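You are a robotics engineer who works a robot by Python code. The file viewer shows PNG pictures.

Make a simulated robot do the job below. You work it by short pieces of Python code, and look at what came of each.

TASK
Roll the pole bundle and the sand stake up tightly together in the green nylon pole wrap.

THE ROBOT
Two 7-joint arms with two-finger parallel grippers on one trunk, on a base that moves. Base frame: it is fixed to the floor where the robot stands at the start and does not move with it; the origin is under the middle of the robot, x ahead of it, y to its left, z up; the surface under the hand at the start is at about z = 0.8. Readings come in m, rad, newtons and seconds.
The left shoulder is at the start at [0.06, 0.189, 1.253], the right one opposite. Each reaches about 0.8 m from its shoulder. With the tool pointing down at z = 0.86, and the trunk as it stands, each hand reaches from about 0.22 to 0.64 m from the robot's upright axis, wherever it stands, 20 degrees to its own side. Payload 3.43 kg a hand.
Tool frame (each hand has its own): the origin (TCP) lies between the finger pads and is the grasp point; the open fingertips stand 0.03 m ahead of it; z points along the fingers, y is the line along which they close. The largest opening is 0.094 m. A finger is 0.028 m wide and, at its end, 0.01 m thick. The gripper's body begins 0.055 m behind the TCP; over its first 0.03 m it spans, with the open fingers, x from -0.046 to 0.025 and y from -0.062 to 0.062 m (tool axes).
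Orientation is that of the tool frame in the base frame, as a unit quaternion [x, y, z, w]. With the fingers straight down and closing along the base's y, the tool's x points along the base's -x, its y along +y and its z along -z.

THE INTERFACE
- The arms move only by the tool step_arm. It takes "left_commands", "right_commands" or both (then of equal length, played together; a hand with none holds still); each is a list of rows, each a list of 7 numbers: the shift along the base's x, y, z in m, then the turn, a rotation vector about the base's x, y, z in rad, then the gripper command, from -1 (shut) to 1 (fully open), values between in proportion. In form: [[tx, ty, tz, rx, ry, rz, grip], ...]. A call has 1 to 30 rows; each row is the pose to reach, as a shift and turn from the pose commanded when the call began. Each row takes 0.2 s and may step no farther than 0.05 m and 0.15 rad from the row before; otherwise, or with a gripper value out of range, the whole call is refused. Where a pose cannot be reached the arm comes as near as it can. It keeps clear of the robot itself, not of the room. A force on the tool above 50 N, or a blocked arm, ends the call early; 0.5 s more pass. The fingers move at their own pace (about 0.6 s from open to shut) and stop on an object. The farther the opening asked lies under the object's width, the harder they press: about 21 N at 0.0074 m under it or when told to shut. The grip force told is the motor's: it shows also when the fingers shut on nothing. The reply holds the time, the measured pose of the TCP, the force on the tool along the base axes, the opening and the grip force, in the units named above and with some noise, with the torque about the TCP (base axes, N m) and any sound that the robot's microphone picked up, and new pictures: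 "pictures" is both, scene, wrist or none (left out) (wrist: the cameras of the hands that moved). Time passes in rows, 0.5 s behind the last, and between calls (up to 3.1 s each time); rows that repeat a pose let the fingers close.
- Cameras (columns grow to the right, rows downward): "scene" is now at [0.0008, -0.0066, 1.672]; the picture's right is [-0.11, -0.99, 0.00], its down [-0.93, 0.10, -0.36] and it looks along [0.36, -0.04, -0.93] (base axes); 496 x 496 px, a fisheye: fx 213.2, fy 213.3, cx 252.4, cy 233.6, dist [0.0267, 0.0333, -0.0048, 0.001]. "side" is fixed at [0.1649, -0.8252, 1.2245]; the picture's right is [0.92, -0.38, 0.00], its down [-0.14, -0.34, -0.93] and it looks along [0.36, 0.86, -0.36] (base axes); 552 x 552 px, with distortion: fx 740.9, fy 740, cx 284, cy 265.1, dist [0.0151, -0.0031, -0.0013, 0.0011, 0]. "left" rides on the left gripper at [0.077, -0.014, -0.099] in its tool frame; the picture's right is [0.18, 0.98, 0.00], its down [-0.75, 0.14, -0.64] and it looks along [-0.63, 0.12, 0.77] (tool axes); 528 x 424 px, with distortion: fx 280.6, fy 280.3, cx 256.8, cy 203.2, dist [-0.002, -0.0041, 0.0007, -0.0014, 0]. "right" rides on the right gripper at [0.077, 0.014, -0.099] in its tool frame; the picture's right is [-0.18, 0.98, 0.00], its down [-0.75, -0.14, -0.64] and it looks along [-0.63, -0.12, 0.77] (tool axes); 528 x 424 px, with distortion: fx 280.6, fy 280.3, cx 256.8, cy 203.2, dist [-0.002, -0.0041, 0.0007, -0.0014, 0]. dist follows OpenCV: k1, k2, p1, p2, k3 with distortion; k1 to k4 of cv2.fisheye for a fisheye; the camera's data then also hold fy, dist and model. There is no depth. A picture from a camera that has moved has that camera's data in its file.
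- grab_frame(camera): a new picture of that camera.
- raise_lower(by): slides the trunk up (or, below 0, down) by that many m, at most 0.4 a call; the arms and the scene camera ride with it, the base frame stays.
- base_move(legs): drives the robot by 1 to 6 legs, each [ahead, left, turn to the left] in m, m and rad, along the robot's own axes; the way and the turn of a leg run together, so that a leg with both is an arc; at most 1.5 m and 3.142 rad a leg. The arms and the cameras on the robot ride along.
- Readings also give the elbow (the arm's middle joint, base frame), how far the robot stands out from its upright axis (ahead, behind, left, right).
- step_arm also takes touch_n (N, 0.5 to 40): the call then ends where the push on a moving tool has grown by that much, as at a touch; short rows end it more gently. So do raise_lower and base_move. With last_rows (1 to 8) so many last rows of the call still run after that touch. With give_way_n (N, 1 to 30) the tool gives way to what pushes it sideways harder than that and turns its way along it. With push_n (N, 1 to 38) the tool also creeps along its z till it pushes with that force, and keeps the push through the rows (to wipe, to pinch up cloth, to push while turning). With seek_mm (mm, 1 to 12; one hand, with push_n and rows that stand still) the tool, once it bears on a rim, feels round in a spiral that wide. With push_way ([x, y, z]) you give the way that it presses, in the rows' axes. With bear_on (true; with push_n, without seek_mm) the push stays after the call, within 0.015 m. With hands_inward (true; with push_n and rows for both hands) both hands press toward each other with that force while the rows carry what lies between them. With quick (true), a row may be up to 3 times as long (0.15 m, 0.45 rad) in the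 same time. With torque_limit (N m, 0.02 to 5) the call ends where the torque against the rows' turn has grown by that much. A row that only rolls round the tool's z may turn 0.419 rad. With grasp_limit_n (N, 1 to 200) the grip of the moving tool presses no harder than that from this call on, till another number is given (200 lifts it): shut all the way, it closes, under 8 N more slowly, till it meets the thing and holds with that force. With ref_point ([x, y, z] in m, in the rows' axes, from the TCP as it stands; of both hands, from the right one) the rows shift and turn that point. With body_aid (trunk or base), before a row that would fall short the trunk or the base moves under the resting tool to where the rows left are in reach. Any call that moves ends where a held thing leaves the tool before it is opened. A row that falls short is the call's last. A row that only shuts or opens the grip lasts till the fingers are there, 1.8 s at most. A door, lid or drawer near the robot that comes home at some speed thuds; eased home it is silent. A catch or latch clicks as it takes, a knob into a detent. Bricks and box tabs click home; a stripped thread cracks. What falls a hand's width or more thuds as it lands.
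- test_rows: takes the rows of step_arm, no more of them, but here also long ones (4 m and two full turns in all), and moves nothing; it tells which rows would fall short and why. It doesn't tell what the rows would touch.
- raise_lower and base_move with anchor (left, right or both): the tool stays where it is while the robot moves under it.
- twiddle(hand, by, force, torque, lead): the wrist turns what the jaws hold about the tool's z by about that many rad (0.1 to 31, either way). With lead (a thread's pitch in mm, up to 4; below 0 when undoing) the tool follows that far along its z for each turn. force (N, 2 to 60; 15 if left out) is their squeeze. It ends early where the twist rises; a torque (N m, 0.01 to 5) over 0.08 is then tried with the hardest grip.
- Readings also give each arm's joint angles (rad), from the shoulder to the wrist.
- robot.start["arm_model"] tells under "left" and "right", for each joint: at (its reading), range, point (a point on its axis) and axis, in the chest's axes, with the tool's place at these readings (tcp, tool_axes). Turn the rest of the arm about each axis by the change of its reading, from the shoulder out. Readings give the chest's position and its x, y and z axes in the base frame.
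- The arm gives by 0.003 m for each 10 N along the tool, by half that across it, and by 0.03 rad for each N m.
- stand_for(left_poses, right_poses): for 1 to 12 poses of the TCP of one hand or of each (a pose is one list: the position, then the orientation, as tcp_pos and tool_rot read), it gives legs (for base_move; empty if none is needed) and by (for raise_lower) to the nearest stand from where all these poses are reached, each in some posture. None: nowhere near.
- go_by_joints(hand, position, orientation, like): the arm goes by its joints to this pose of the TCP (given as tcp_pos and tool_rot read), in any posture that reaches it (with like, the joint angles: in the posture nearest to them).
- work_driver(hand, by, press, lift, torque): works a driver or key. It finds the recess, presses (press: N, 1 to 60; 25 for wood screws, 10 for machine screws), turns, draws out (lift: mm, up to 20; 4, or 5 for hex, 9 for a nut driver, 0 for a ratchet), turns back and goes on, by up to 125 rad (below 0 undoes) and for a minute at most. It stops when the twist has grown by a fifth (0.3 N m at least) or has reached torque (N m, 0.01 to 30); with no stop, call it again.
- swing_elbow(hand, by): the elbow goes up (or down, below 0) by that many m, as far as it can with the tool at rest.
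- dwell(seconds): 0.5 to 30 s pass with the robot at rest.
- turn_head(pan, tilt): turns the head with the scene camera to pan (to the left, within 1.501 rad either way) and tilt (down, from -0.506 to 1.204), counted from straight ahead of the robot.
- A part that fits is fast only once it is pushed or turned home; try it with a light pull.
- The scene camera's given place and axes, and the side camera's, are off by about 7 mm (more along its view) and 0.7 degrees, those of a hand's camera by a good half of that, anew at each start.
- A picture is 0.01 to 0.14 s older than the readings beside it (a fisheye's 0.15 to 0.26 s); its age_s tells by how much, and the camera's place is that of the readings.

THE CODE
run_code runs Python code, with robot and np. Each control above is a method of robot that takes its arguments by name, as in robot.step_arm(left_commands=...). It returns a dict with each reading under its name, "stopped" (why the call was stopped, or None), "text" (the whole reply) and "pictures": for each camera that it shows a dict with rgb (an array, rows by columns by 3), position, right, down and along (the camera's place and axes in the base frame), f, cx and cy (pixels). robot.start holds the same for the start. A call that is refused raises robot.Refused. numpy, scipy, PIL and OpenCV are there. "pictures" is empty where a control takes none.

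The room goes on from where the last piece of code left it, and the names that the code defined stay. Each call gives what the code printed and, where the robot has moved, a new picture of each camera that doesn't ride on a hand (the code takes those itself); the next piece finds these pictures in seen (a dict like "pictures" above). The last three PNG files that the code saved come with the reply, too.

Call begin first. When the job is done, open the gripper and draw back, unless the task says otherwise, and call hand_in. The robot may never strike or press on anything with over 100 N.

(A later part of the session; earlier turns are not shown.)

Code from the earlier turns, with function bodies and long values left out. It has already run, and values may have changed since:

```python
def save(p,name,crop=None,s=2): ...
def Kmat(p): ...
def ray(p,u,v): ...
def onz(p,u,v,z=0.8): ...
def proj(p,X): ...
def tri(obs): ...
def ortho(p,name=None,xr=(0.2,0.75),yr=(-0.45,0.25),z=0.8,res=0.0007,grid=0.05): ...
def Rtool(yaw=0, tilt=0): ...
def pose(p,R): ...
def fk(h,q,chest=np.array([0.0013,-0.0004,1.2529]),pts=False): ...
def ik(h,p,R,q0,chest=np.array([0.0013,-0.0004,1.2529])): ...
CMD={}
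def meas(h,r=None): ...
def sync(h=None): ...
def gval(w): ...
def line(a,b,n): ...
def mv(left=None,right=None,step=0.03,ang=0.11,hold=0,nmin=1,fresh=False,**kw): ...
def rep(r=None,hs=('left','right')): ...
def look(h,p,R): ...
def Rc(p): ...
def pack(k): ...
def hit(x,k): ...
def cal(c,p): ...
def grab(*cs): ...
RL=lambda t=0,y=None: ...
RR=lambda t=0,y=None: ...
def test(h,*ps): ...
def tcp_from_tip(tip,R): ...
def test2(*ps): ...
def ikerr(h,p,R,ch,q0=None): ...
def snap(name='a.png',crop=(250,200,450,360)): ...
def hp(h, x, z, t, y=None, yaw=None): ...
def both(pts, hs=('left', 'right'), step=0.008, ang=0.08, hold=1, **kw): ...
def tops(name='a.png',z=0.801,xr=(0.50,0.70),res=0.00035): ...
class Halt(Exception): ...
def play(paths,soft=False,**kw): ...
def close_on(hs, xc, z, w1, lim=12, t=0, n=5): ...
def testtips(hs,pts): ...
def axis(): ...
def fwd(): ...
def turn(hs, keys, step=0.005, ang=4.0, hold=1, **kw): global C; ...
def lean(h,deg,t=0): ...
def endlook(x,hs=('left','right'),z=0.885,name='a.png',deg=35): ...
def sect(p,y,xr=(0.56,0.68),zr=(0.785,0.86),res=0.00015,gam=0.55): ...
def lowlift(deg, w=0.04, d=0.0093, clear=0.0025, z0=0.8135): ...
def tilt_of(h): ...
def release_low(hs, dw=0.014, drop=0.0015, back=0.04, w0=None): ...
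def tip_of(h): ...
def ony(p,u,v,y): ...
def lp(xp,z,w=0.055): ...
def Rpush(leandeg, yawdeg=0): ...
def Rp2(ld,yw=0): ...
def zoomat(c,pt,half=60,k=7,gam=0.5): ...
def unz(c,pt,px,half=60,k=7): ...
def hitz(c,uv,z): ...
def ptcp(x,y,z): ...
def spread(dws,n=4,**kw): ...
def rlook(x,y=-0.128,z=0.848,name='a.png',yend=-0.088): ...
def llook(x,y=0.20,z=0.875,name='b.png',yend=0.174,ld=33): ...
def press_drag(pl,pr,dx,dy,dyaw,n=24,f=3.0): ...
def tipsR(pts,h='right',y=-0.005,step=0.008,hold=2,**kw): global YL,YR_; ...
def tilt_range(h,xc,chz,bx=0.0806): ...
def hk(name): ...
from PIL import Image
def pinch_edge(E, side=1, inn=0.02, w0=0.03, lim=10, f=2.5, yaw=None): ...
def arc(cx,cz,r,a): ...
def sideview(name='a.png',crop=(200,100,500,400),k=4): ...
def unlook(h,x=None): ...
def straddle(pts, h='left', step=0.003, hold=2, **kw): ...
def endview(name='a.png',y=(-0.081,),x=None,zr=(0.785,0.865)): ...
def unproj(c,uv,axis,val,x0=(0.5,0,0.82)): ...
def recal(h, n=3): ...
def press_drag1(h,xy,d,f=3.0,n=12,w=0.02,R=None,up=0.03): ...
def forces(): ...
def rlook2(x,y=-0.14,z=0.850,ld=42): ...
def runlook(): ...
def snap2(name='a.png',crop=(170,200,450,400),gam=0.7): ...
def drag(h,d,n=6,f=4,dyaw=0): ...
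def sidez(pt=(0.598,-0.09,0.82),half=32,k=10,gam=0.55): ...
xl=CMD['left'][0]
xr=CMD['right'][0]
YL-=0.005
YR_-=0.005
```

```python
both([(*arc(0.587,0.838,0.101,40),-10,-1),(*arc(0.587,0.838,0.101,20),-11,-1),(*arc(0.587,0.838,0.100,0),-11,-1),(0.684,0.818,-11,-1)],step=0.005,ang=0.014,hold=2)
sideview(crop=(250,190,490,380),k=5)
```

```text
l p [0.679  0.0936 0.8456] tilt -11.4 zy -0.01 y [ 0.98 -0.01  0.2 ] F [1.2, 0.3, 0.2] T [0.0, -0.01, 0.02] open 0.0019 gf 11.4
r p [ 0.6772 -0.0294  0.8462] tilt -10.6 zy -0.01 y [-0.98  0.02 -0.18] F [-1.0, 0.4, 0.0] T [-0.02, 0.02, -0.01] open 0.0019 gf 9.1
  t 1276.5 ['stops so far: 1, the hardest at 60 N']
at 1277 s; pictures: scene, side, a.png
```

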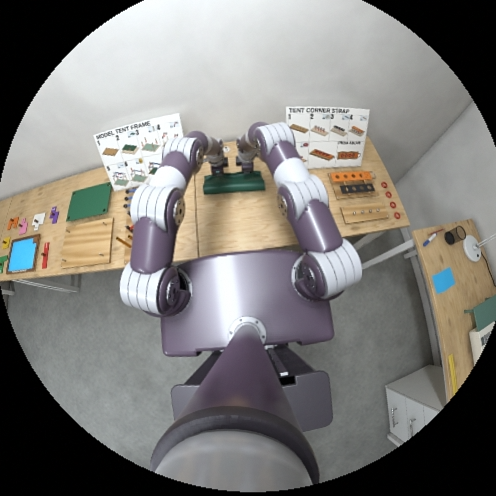

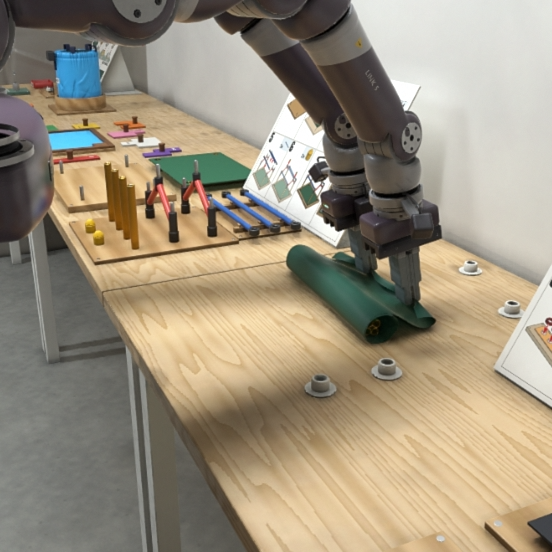

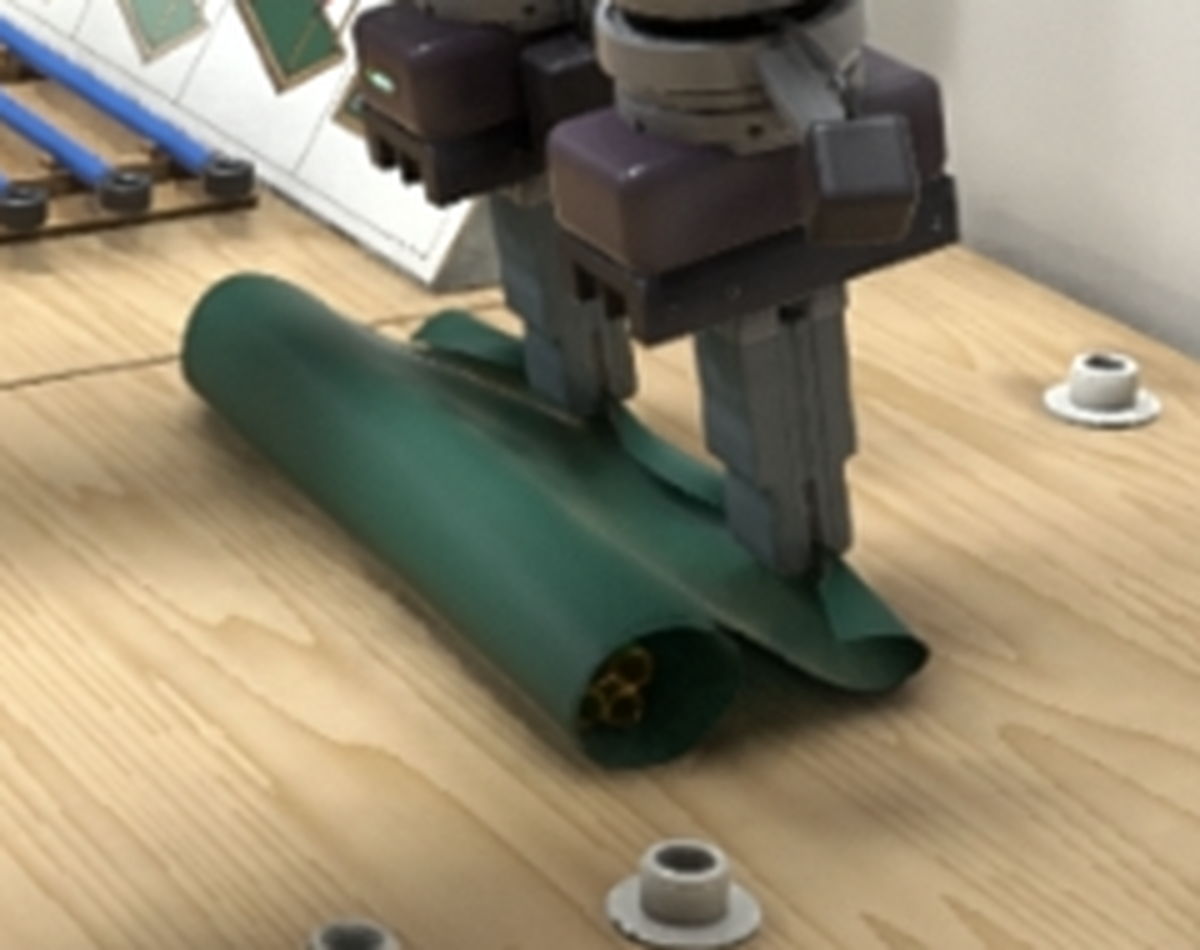

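```python
x0,z0=tip_of('left')
both([(x0-0.002,z0+0.002,-11,gval(0.008)),(x0-0.002,z0+0.006,-11,gval(0.022))],step=0.003,hold=3,verbose=False)
both([(x0-0.005,z0+0.05,-11,None),(0.63,0.89,0,gval(0.06))],step=0.01,ang=0.03,hold=1,verbose=False)
YAW=0
mv(right=([0.61,-0.09,0.915],RR(0,0),1),step=0.015,verbose=False)
rlook2(0.612)
llook(0.615,y=0.205,z=0.88,name='b.png',yend=0.140)
endview('a.png',x=0.61)
Image.fromarray(np.hstack([zoomat('right',[0.60,-0.081,0.82],half=70,k=5),zoomat('left',[0.6,0.14,0.82],half=70,k=5)])).save('c.png')
```

```text
at 1293 s; pictures: scene, side, b.png, a.png, c.png
```

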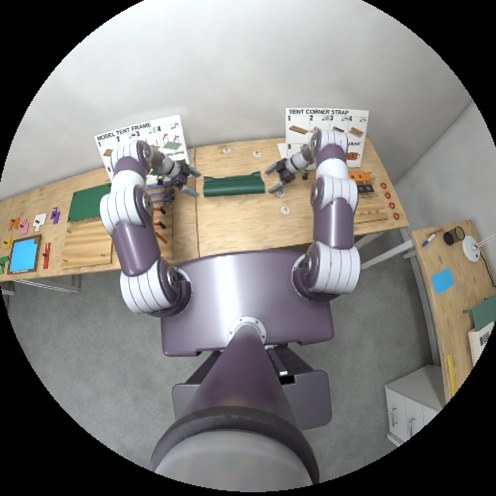

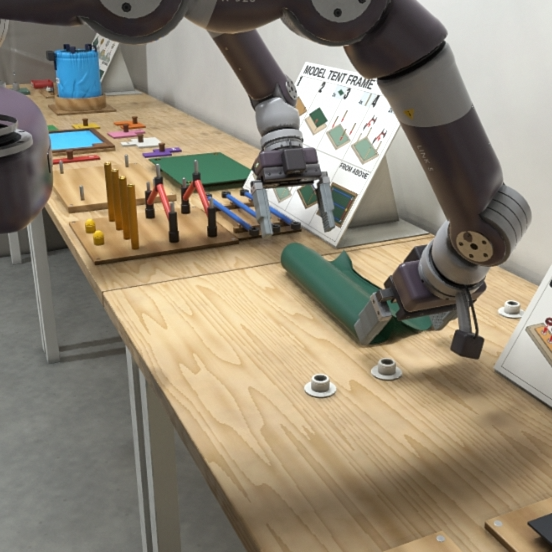

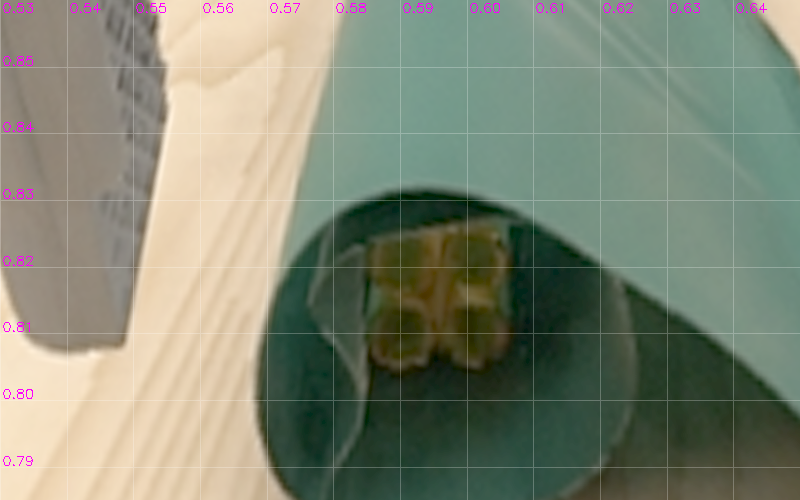

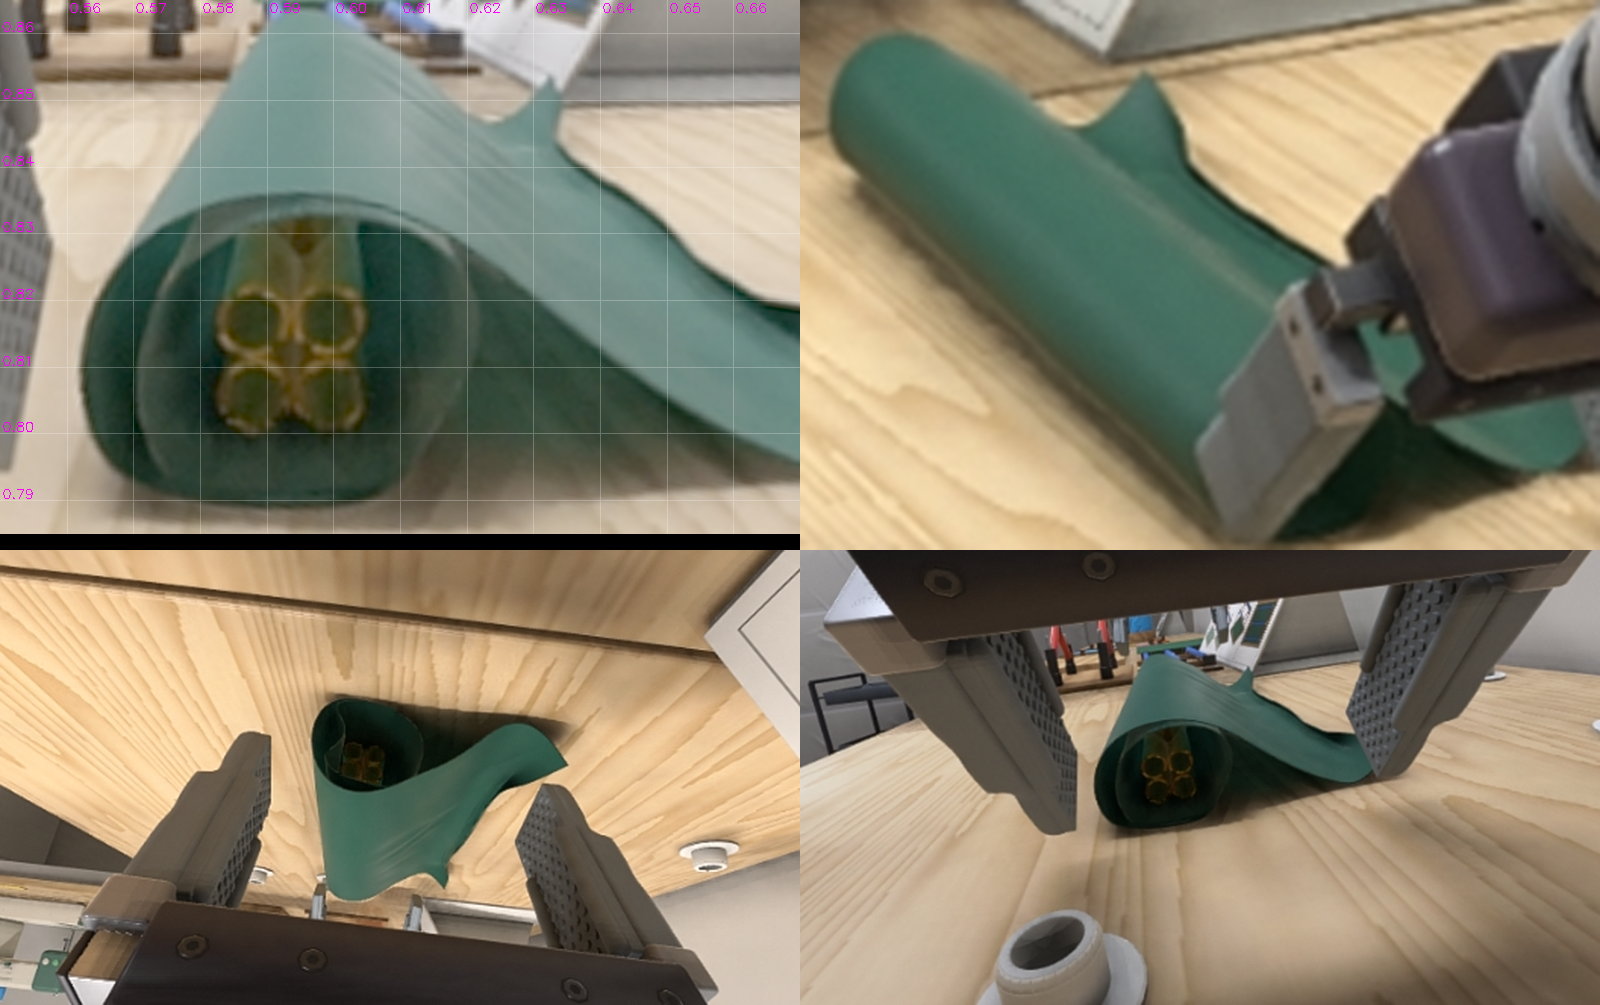

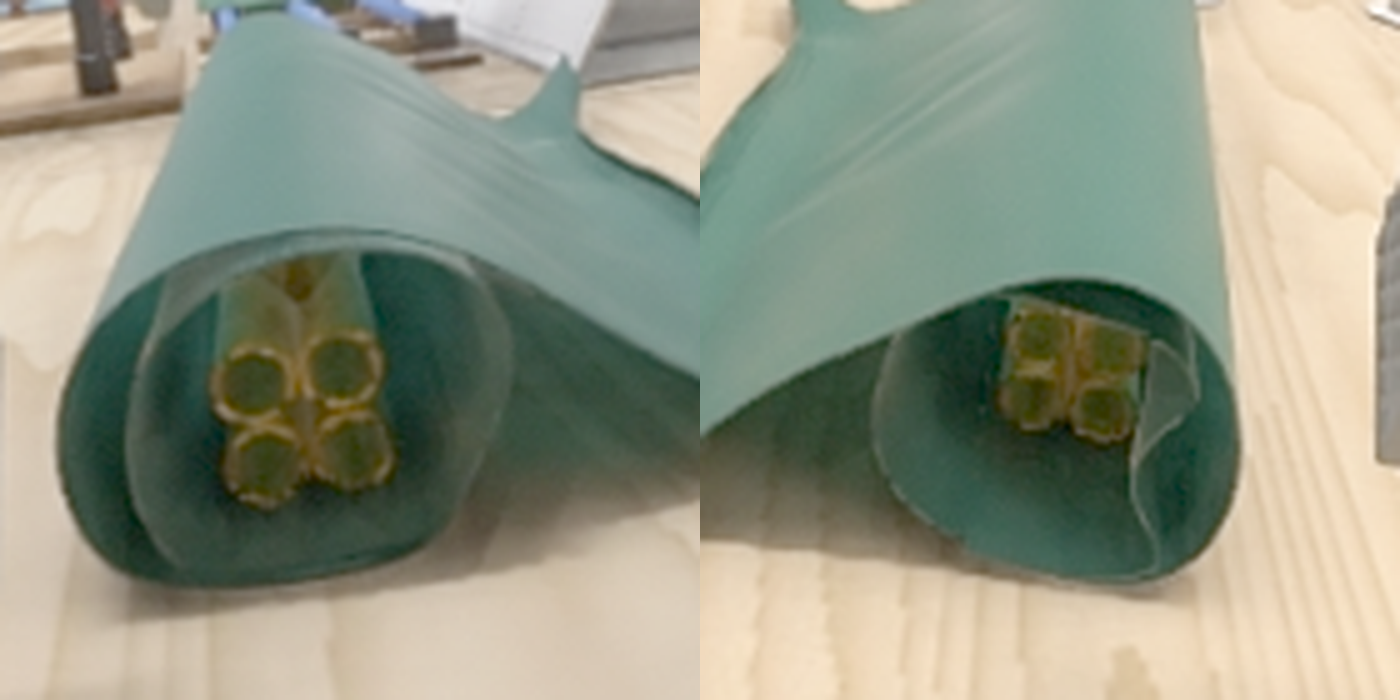

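```python
runlook(); unlook('left')
XC=0.595; YAW=-0.5; YL=0.080; YR_=-0.030
def straddle2(pts,hs=('left','right'),step=0.003,hold=2,**kw):
    return both([(XC+(a+b)/2000,z,0,gval((b-a)/1000)) for a,b,z in pts],hs=hs,step=step,hold=hold,**kw)
straddle2([(-33,20,0.885)],step=0.015,hold=1,verbose=False)
straddle2([(-33,20,0.852)],step=0.01,hold=2,verbose=False)
recal('left',2); recal('right',2)
straddle2([(-33,20,0.850),(-33,20,0.832),(-31,21,0.820)],step=0.003)
snap2(crop=(250,210,470,370)); Image.fromarray(sidez((0.60,-0.09,0.82),half=40,k=10)).save('b.png')
```

```text
left bookkeeping off by [-0.0001 -0.0008 -0.0025] [ 0.24 -0.41  0.5 ]
right bookkeeping off by [-0.0015 -0.0003 -0.0015] [-2.19  0.09  0.01]
l p [0.5921 0.0806 0.8498] tilt 0.2 zy -0.00 y [ 1.   -0.01 -0.  ] F [0.2, -1.1, -0.4] T [0.01, 0.03, 0.03] open 0.0524 gf 0.0
r p [ 0.5895 -0.03    0.849 ] tilt -0.0 zy 0.01 y [-1.    0.01  0.  ] F [1.0, -1.0, -0.1] T [0.02, 0.02, 0.04] open 0.0531 gf 0.0
  t 1310.9 ['stops so far: 1, the hardest at 60 N']
at 1311 s; pictures: scene, side, a.png, b.png
```

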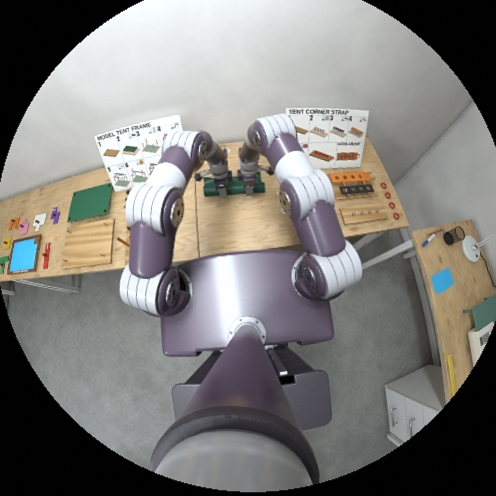

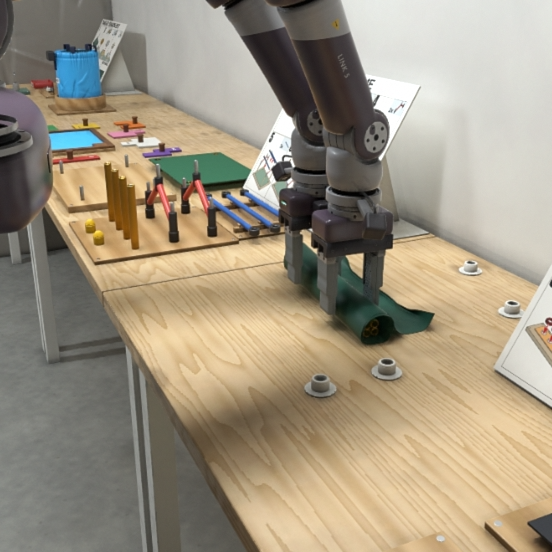

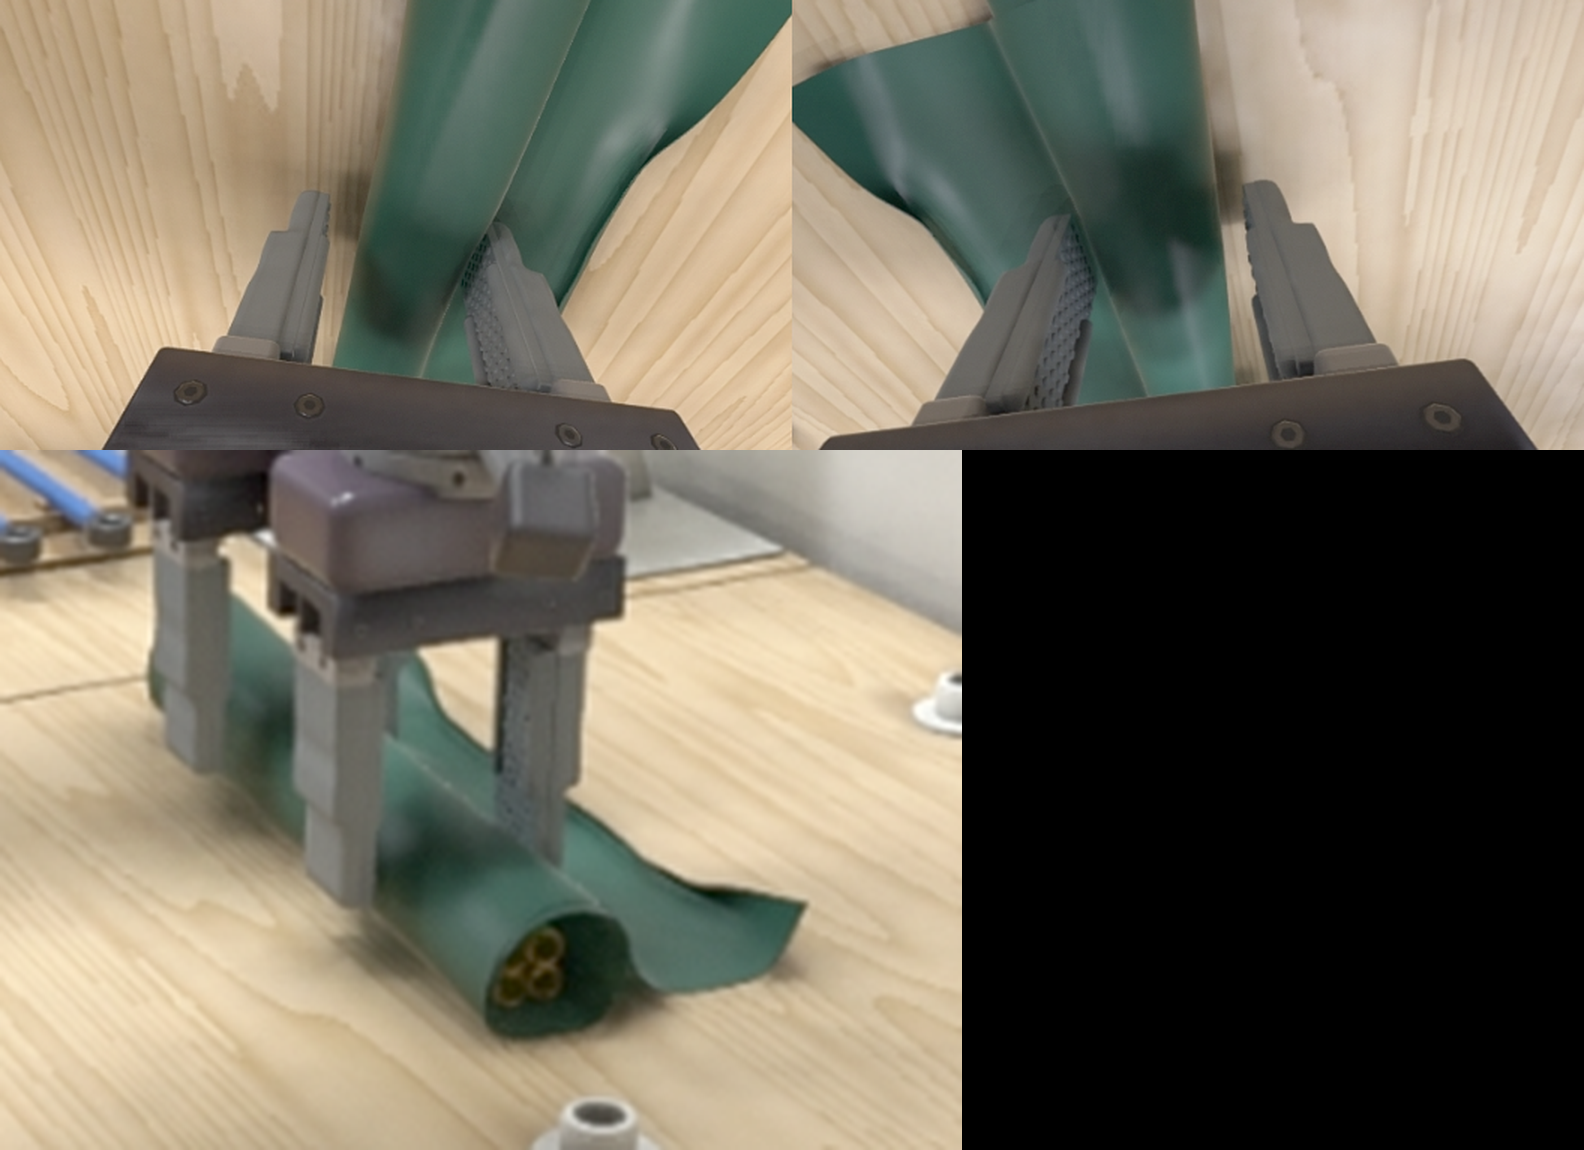

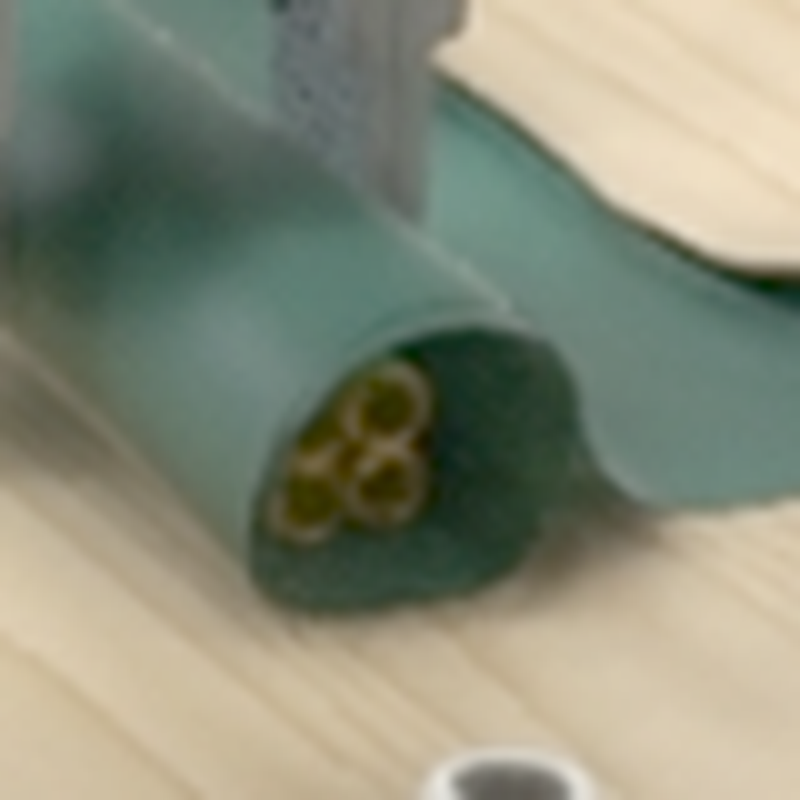

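```python
z0=sidez((0.60,-0.09,0.82),half=40,k=8)
straddle2([(-26,21,0.813),(-23,20,0.808)],step=0.002)
snap2(crop=(250,210,470,370)); Image.fromarray(np.hstack([z0,sidez((0.60,-0.09,0.82),half=40,k=8)])).save('b.png')
```

```text
l p [0.5939 0.0803 0.8401] tilt -0.1 zy -0.00 y [ 1.   -0.01  0.  ] F [-0.2, -0.1, 0.0] T [0.0, -0.01, 0.03] open 0.0437 gf 0.1
r p [ 0.5933 -0.03    0.839 ] tilt 0.1 zy 0.01 y [-1.    0.01  0.  ] F [0.3, 0.2, 0.9] T [0.0, 0.01, -0.02] open 0.0433 gf 0.0
  t 1313.3 ['stops so far: 1, the hardest at 60 N']
at 1313 s; pictures: scene, side, a.png, b.png
```

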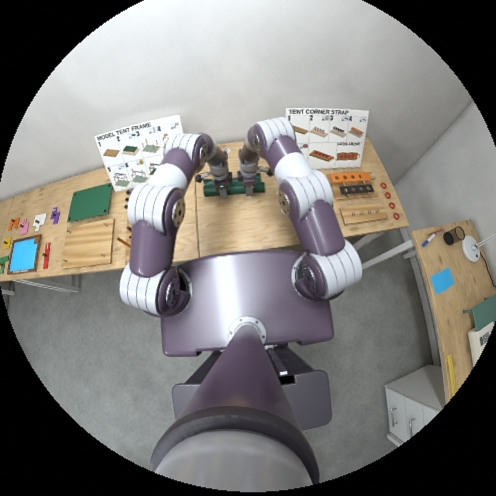

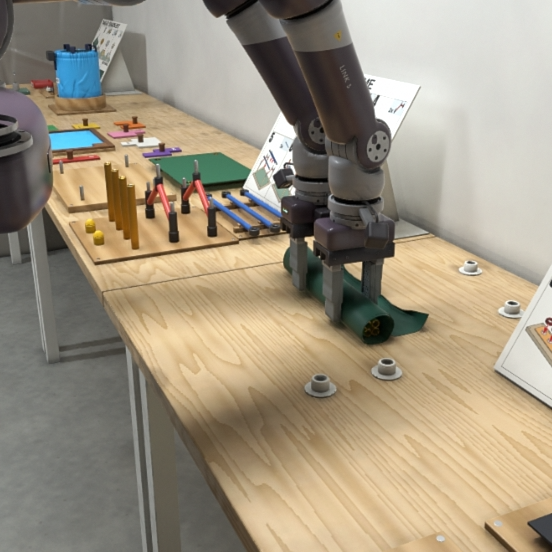

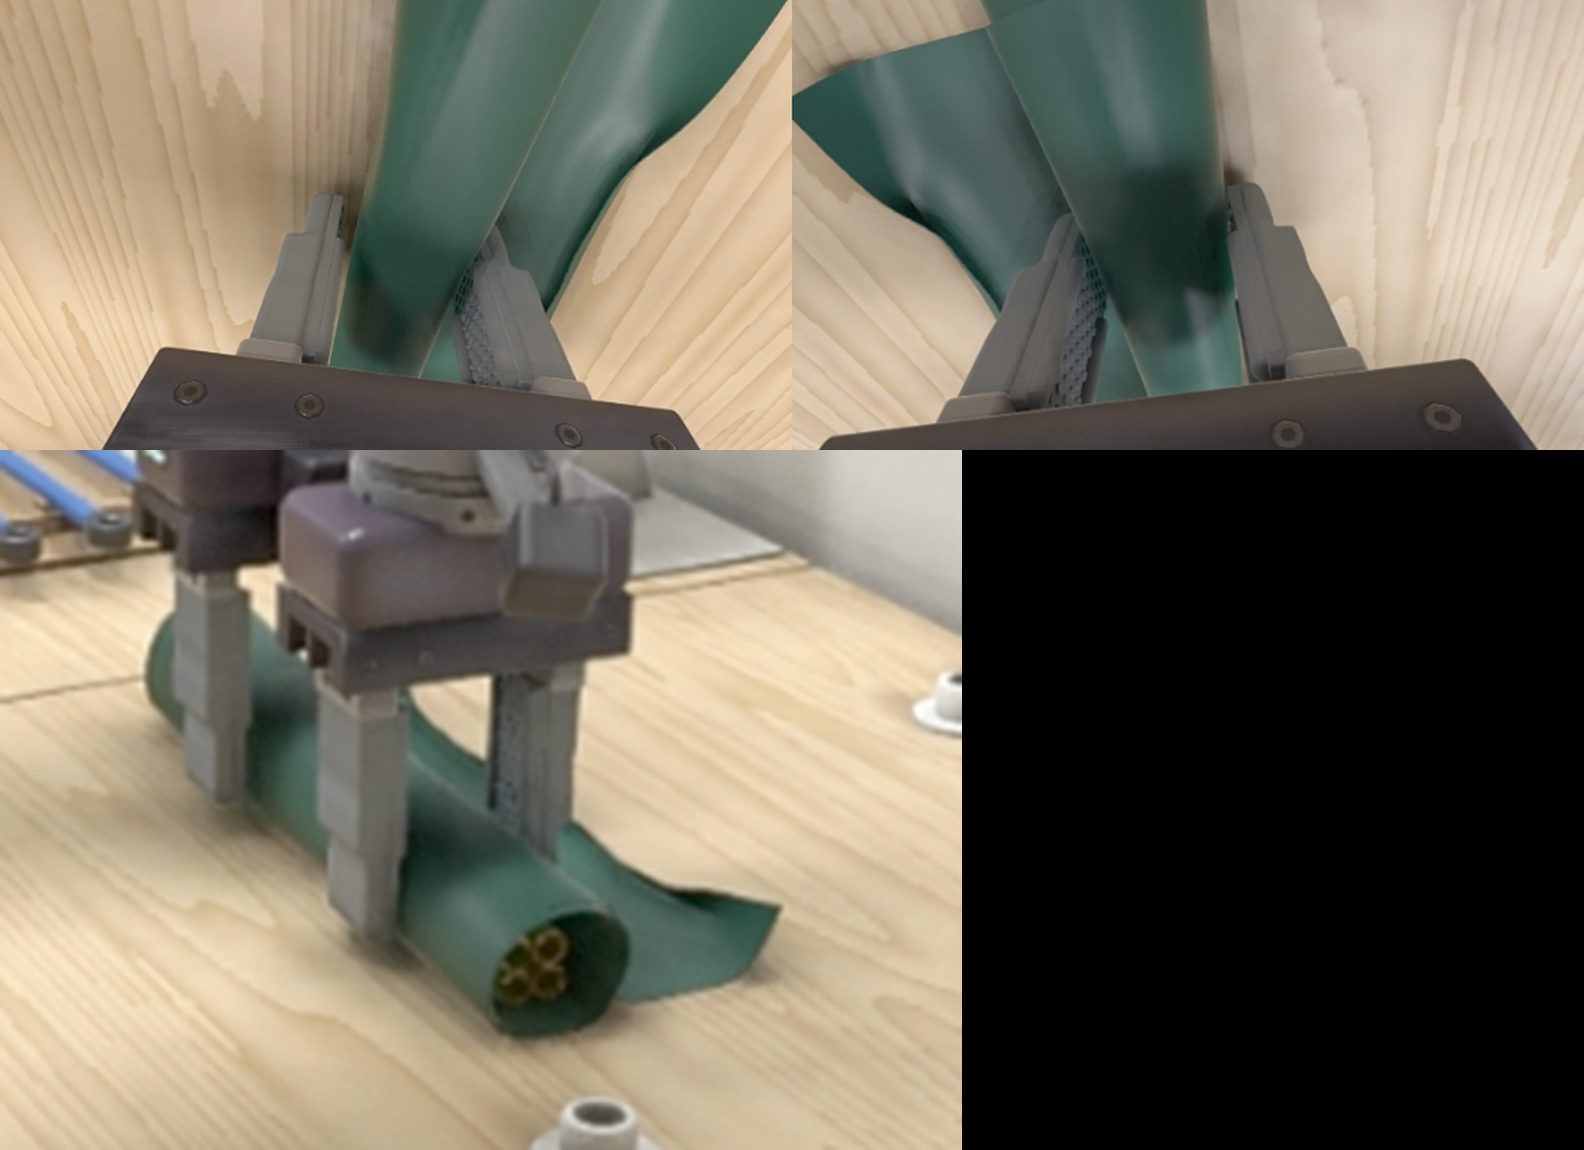

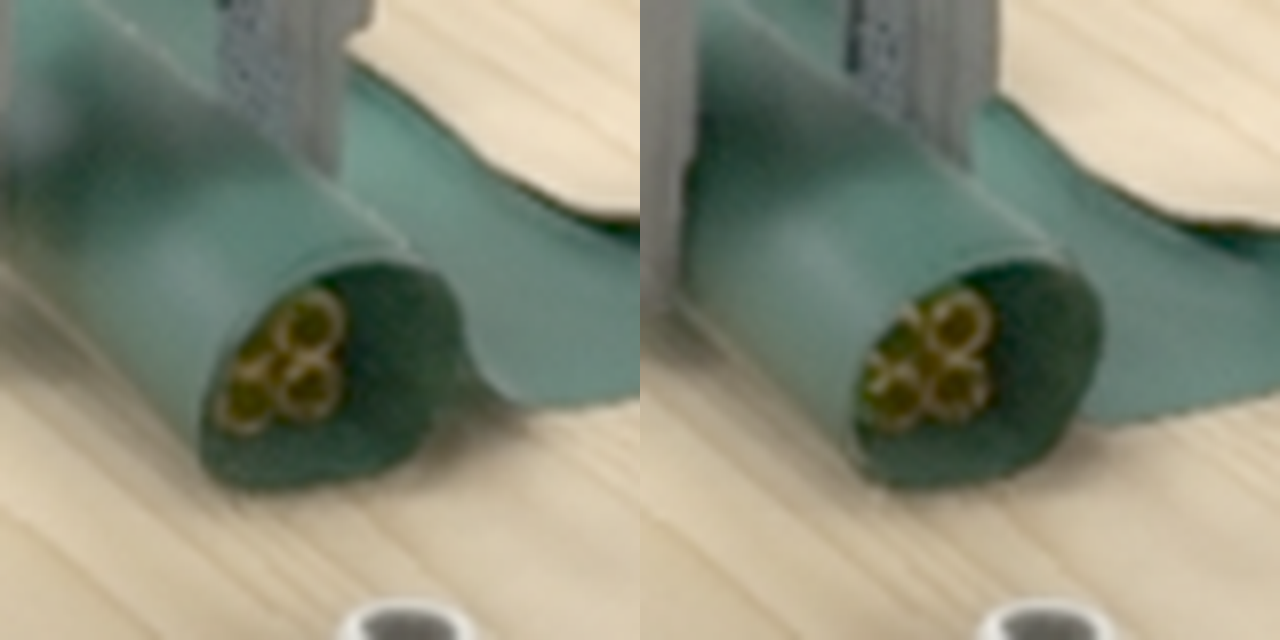

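```python
z0=sidez((0.60,-0.09,0.82),half=40,k=8)
straddle2([(-20,19,0.805),(-17,17,0.8032)],step=0.0012,hold=1)
close_on(('left','right'),XC,0.8032,0.028,lim=13,n=3)
snap2(crop=(250,210,470,370)); Image.fromarray(np.hstack([z0,sidez((0.60,-0.09,0.82),half=40,k=8)])).save('b.png')
```

```text
l p [0.5963 0.0809 0.835 ] tilt 0.2 zy -0.01 y [ 1.   -0.01 -0.  ] F [-0.9, 0.2, 0.1] T [0.01, 0.0, 0.01] open 0.0339 gf 0.2
r p [ 0.596  -0.0307  0.8346] tilt 0.1 zy 0.01 y [-1.    0.01  0.  ] F [0.5, 0.4, 0.4] T [0.01, -0.02, -0.01] open 0.0333 gf 0.3
  t 1320.0 ['stops so far: 1, the hardest at 60 N']
l p [0.5964 0.0795 0.8359] tilt 0.0 zy -0.00 y [ 1.   -0.01  0.  ] F [-0.4, 0.5, 4.6] T [0.05, -0.03, 0.04] open 0.0261 gf 11.6
r p [ 0.5944 -0.0311  0.8356] tilt 0.1 zy 0.00 y [-1.  0.  0.] F [-1.5, -0.9, 3.2] T [0.04, 0.03, 0.07] open 0.026 gf 11.8
  t 1322.9 ['stops so far: 1, the hardest at 60 N']
at 1323 s; pictures: scene, side, a.png, b.png
```

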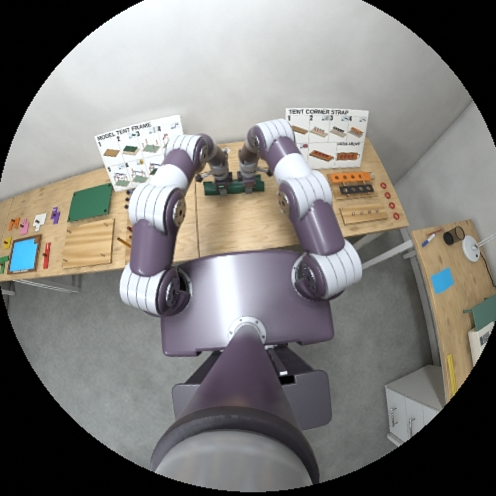

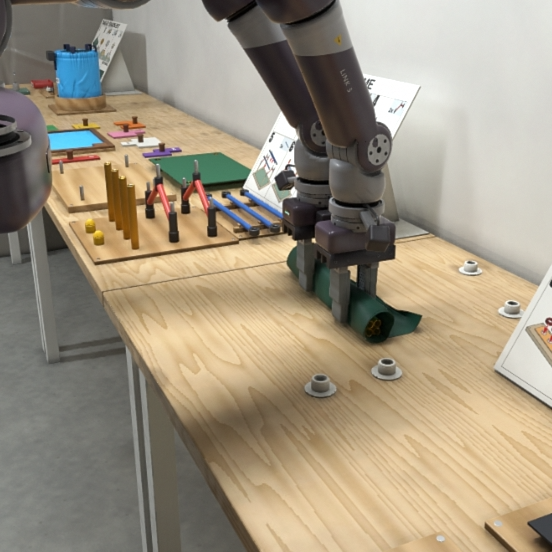

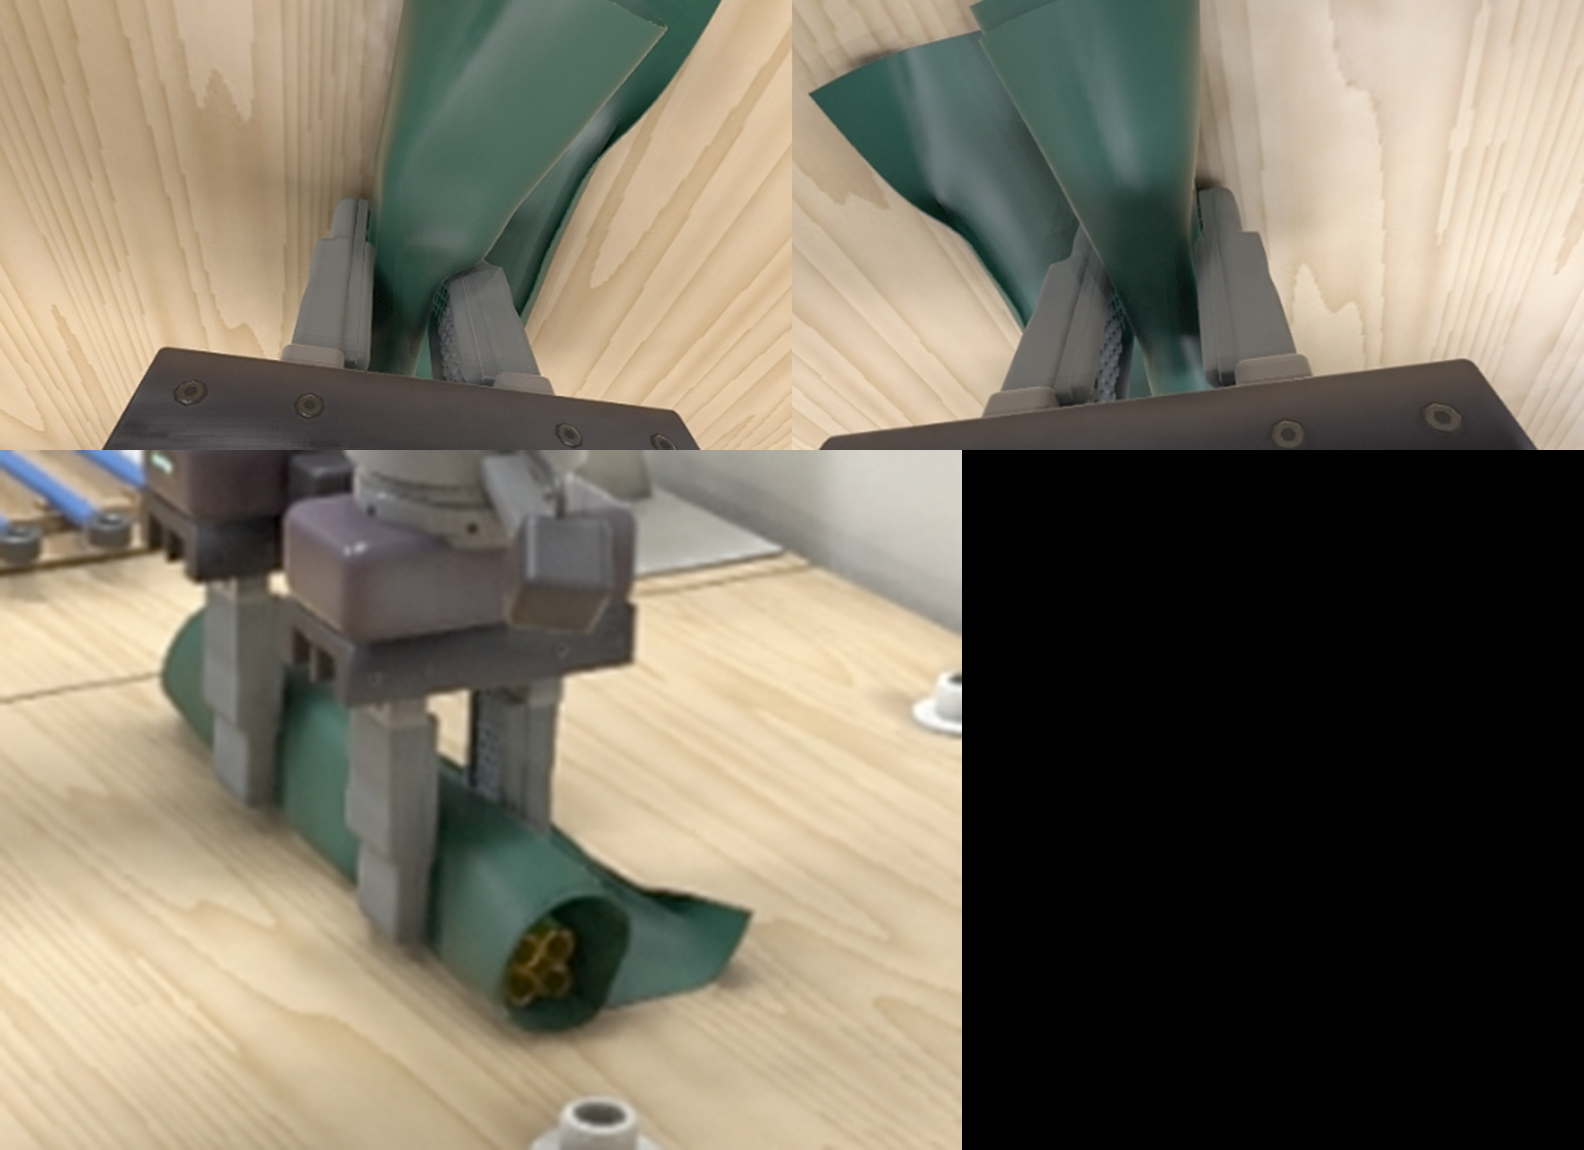

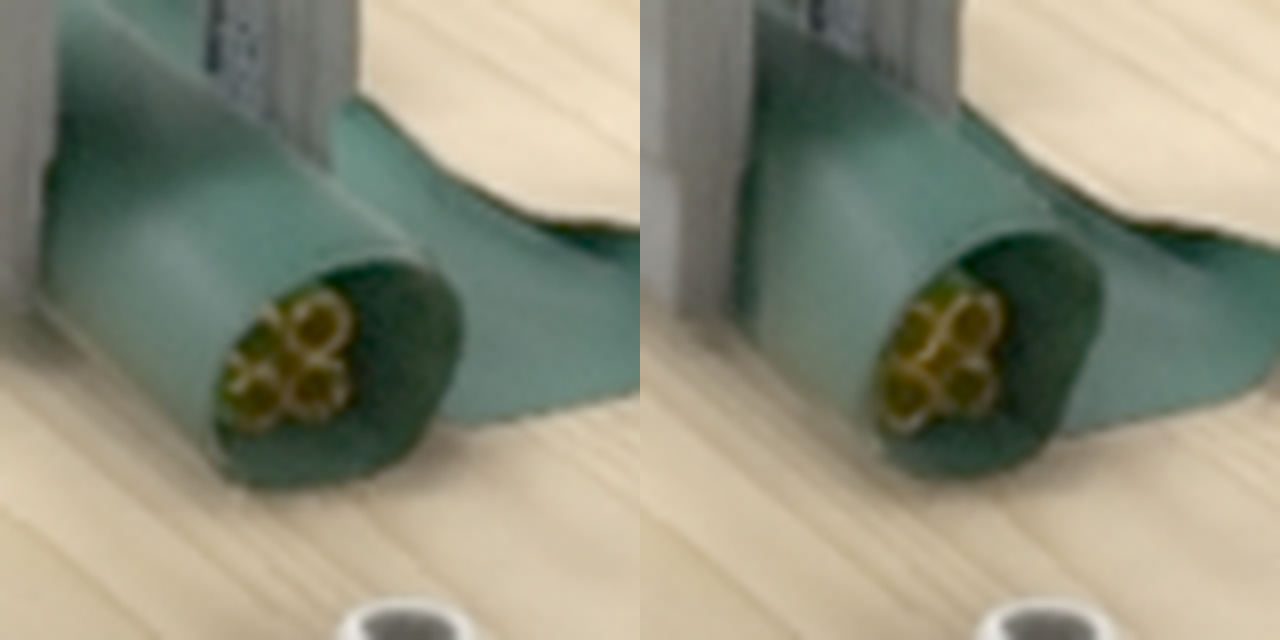

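```python
z0=sidez((0.60,-0.09,0.82),half=40,k=8)
both([(XC,0.809,0,-1),(XC,0.82,0,-1)],step=0.002,hold=2)
forces()
snap2(crop=(250,210,470,370)); Image.fromarray(np.hstack([z0,sidez((0.60,-0.09,0.835),half=40,k=8)])).save('b.png')
```

```text
l p [0.5963 0.0806 0.8514] tilt 0.2 zy -0.00 y [ 1.   -0.01 -0.  ] F [0.4, 0.5, -1.0] T [0.02, -0.03, 0.06] open 0.0259 gf 11.2
r p [ 0.5963 -0.0312  0.8504] tilt 0.1 zy 0.01 y [-1.    0.01  0.  ] F [-0.1, -0.2, 0.3] T [0.04, 0.0, -0.01] open 0.0258 gf 12.2
  t 1325.5 ['stops so far: 1, the hardest at 60 N']
L [0.2, -0.3, -1.3] R [0.3, 1.4, -0.3] xR 0.5962 open 0.0259 0.0258
at 1326 s; pictures: scene, side, a.png, b.png
```

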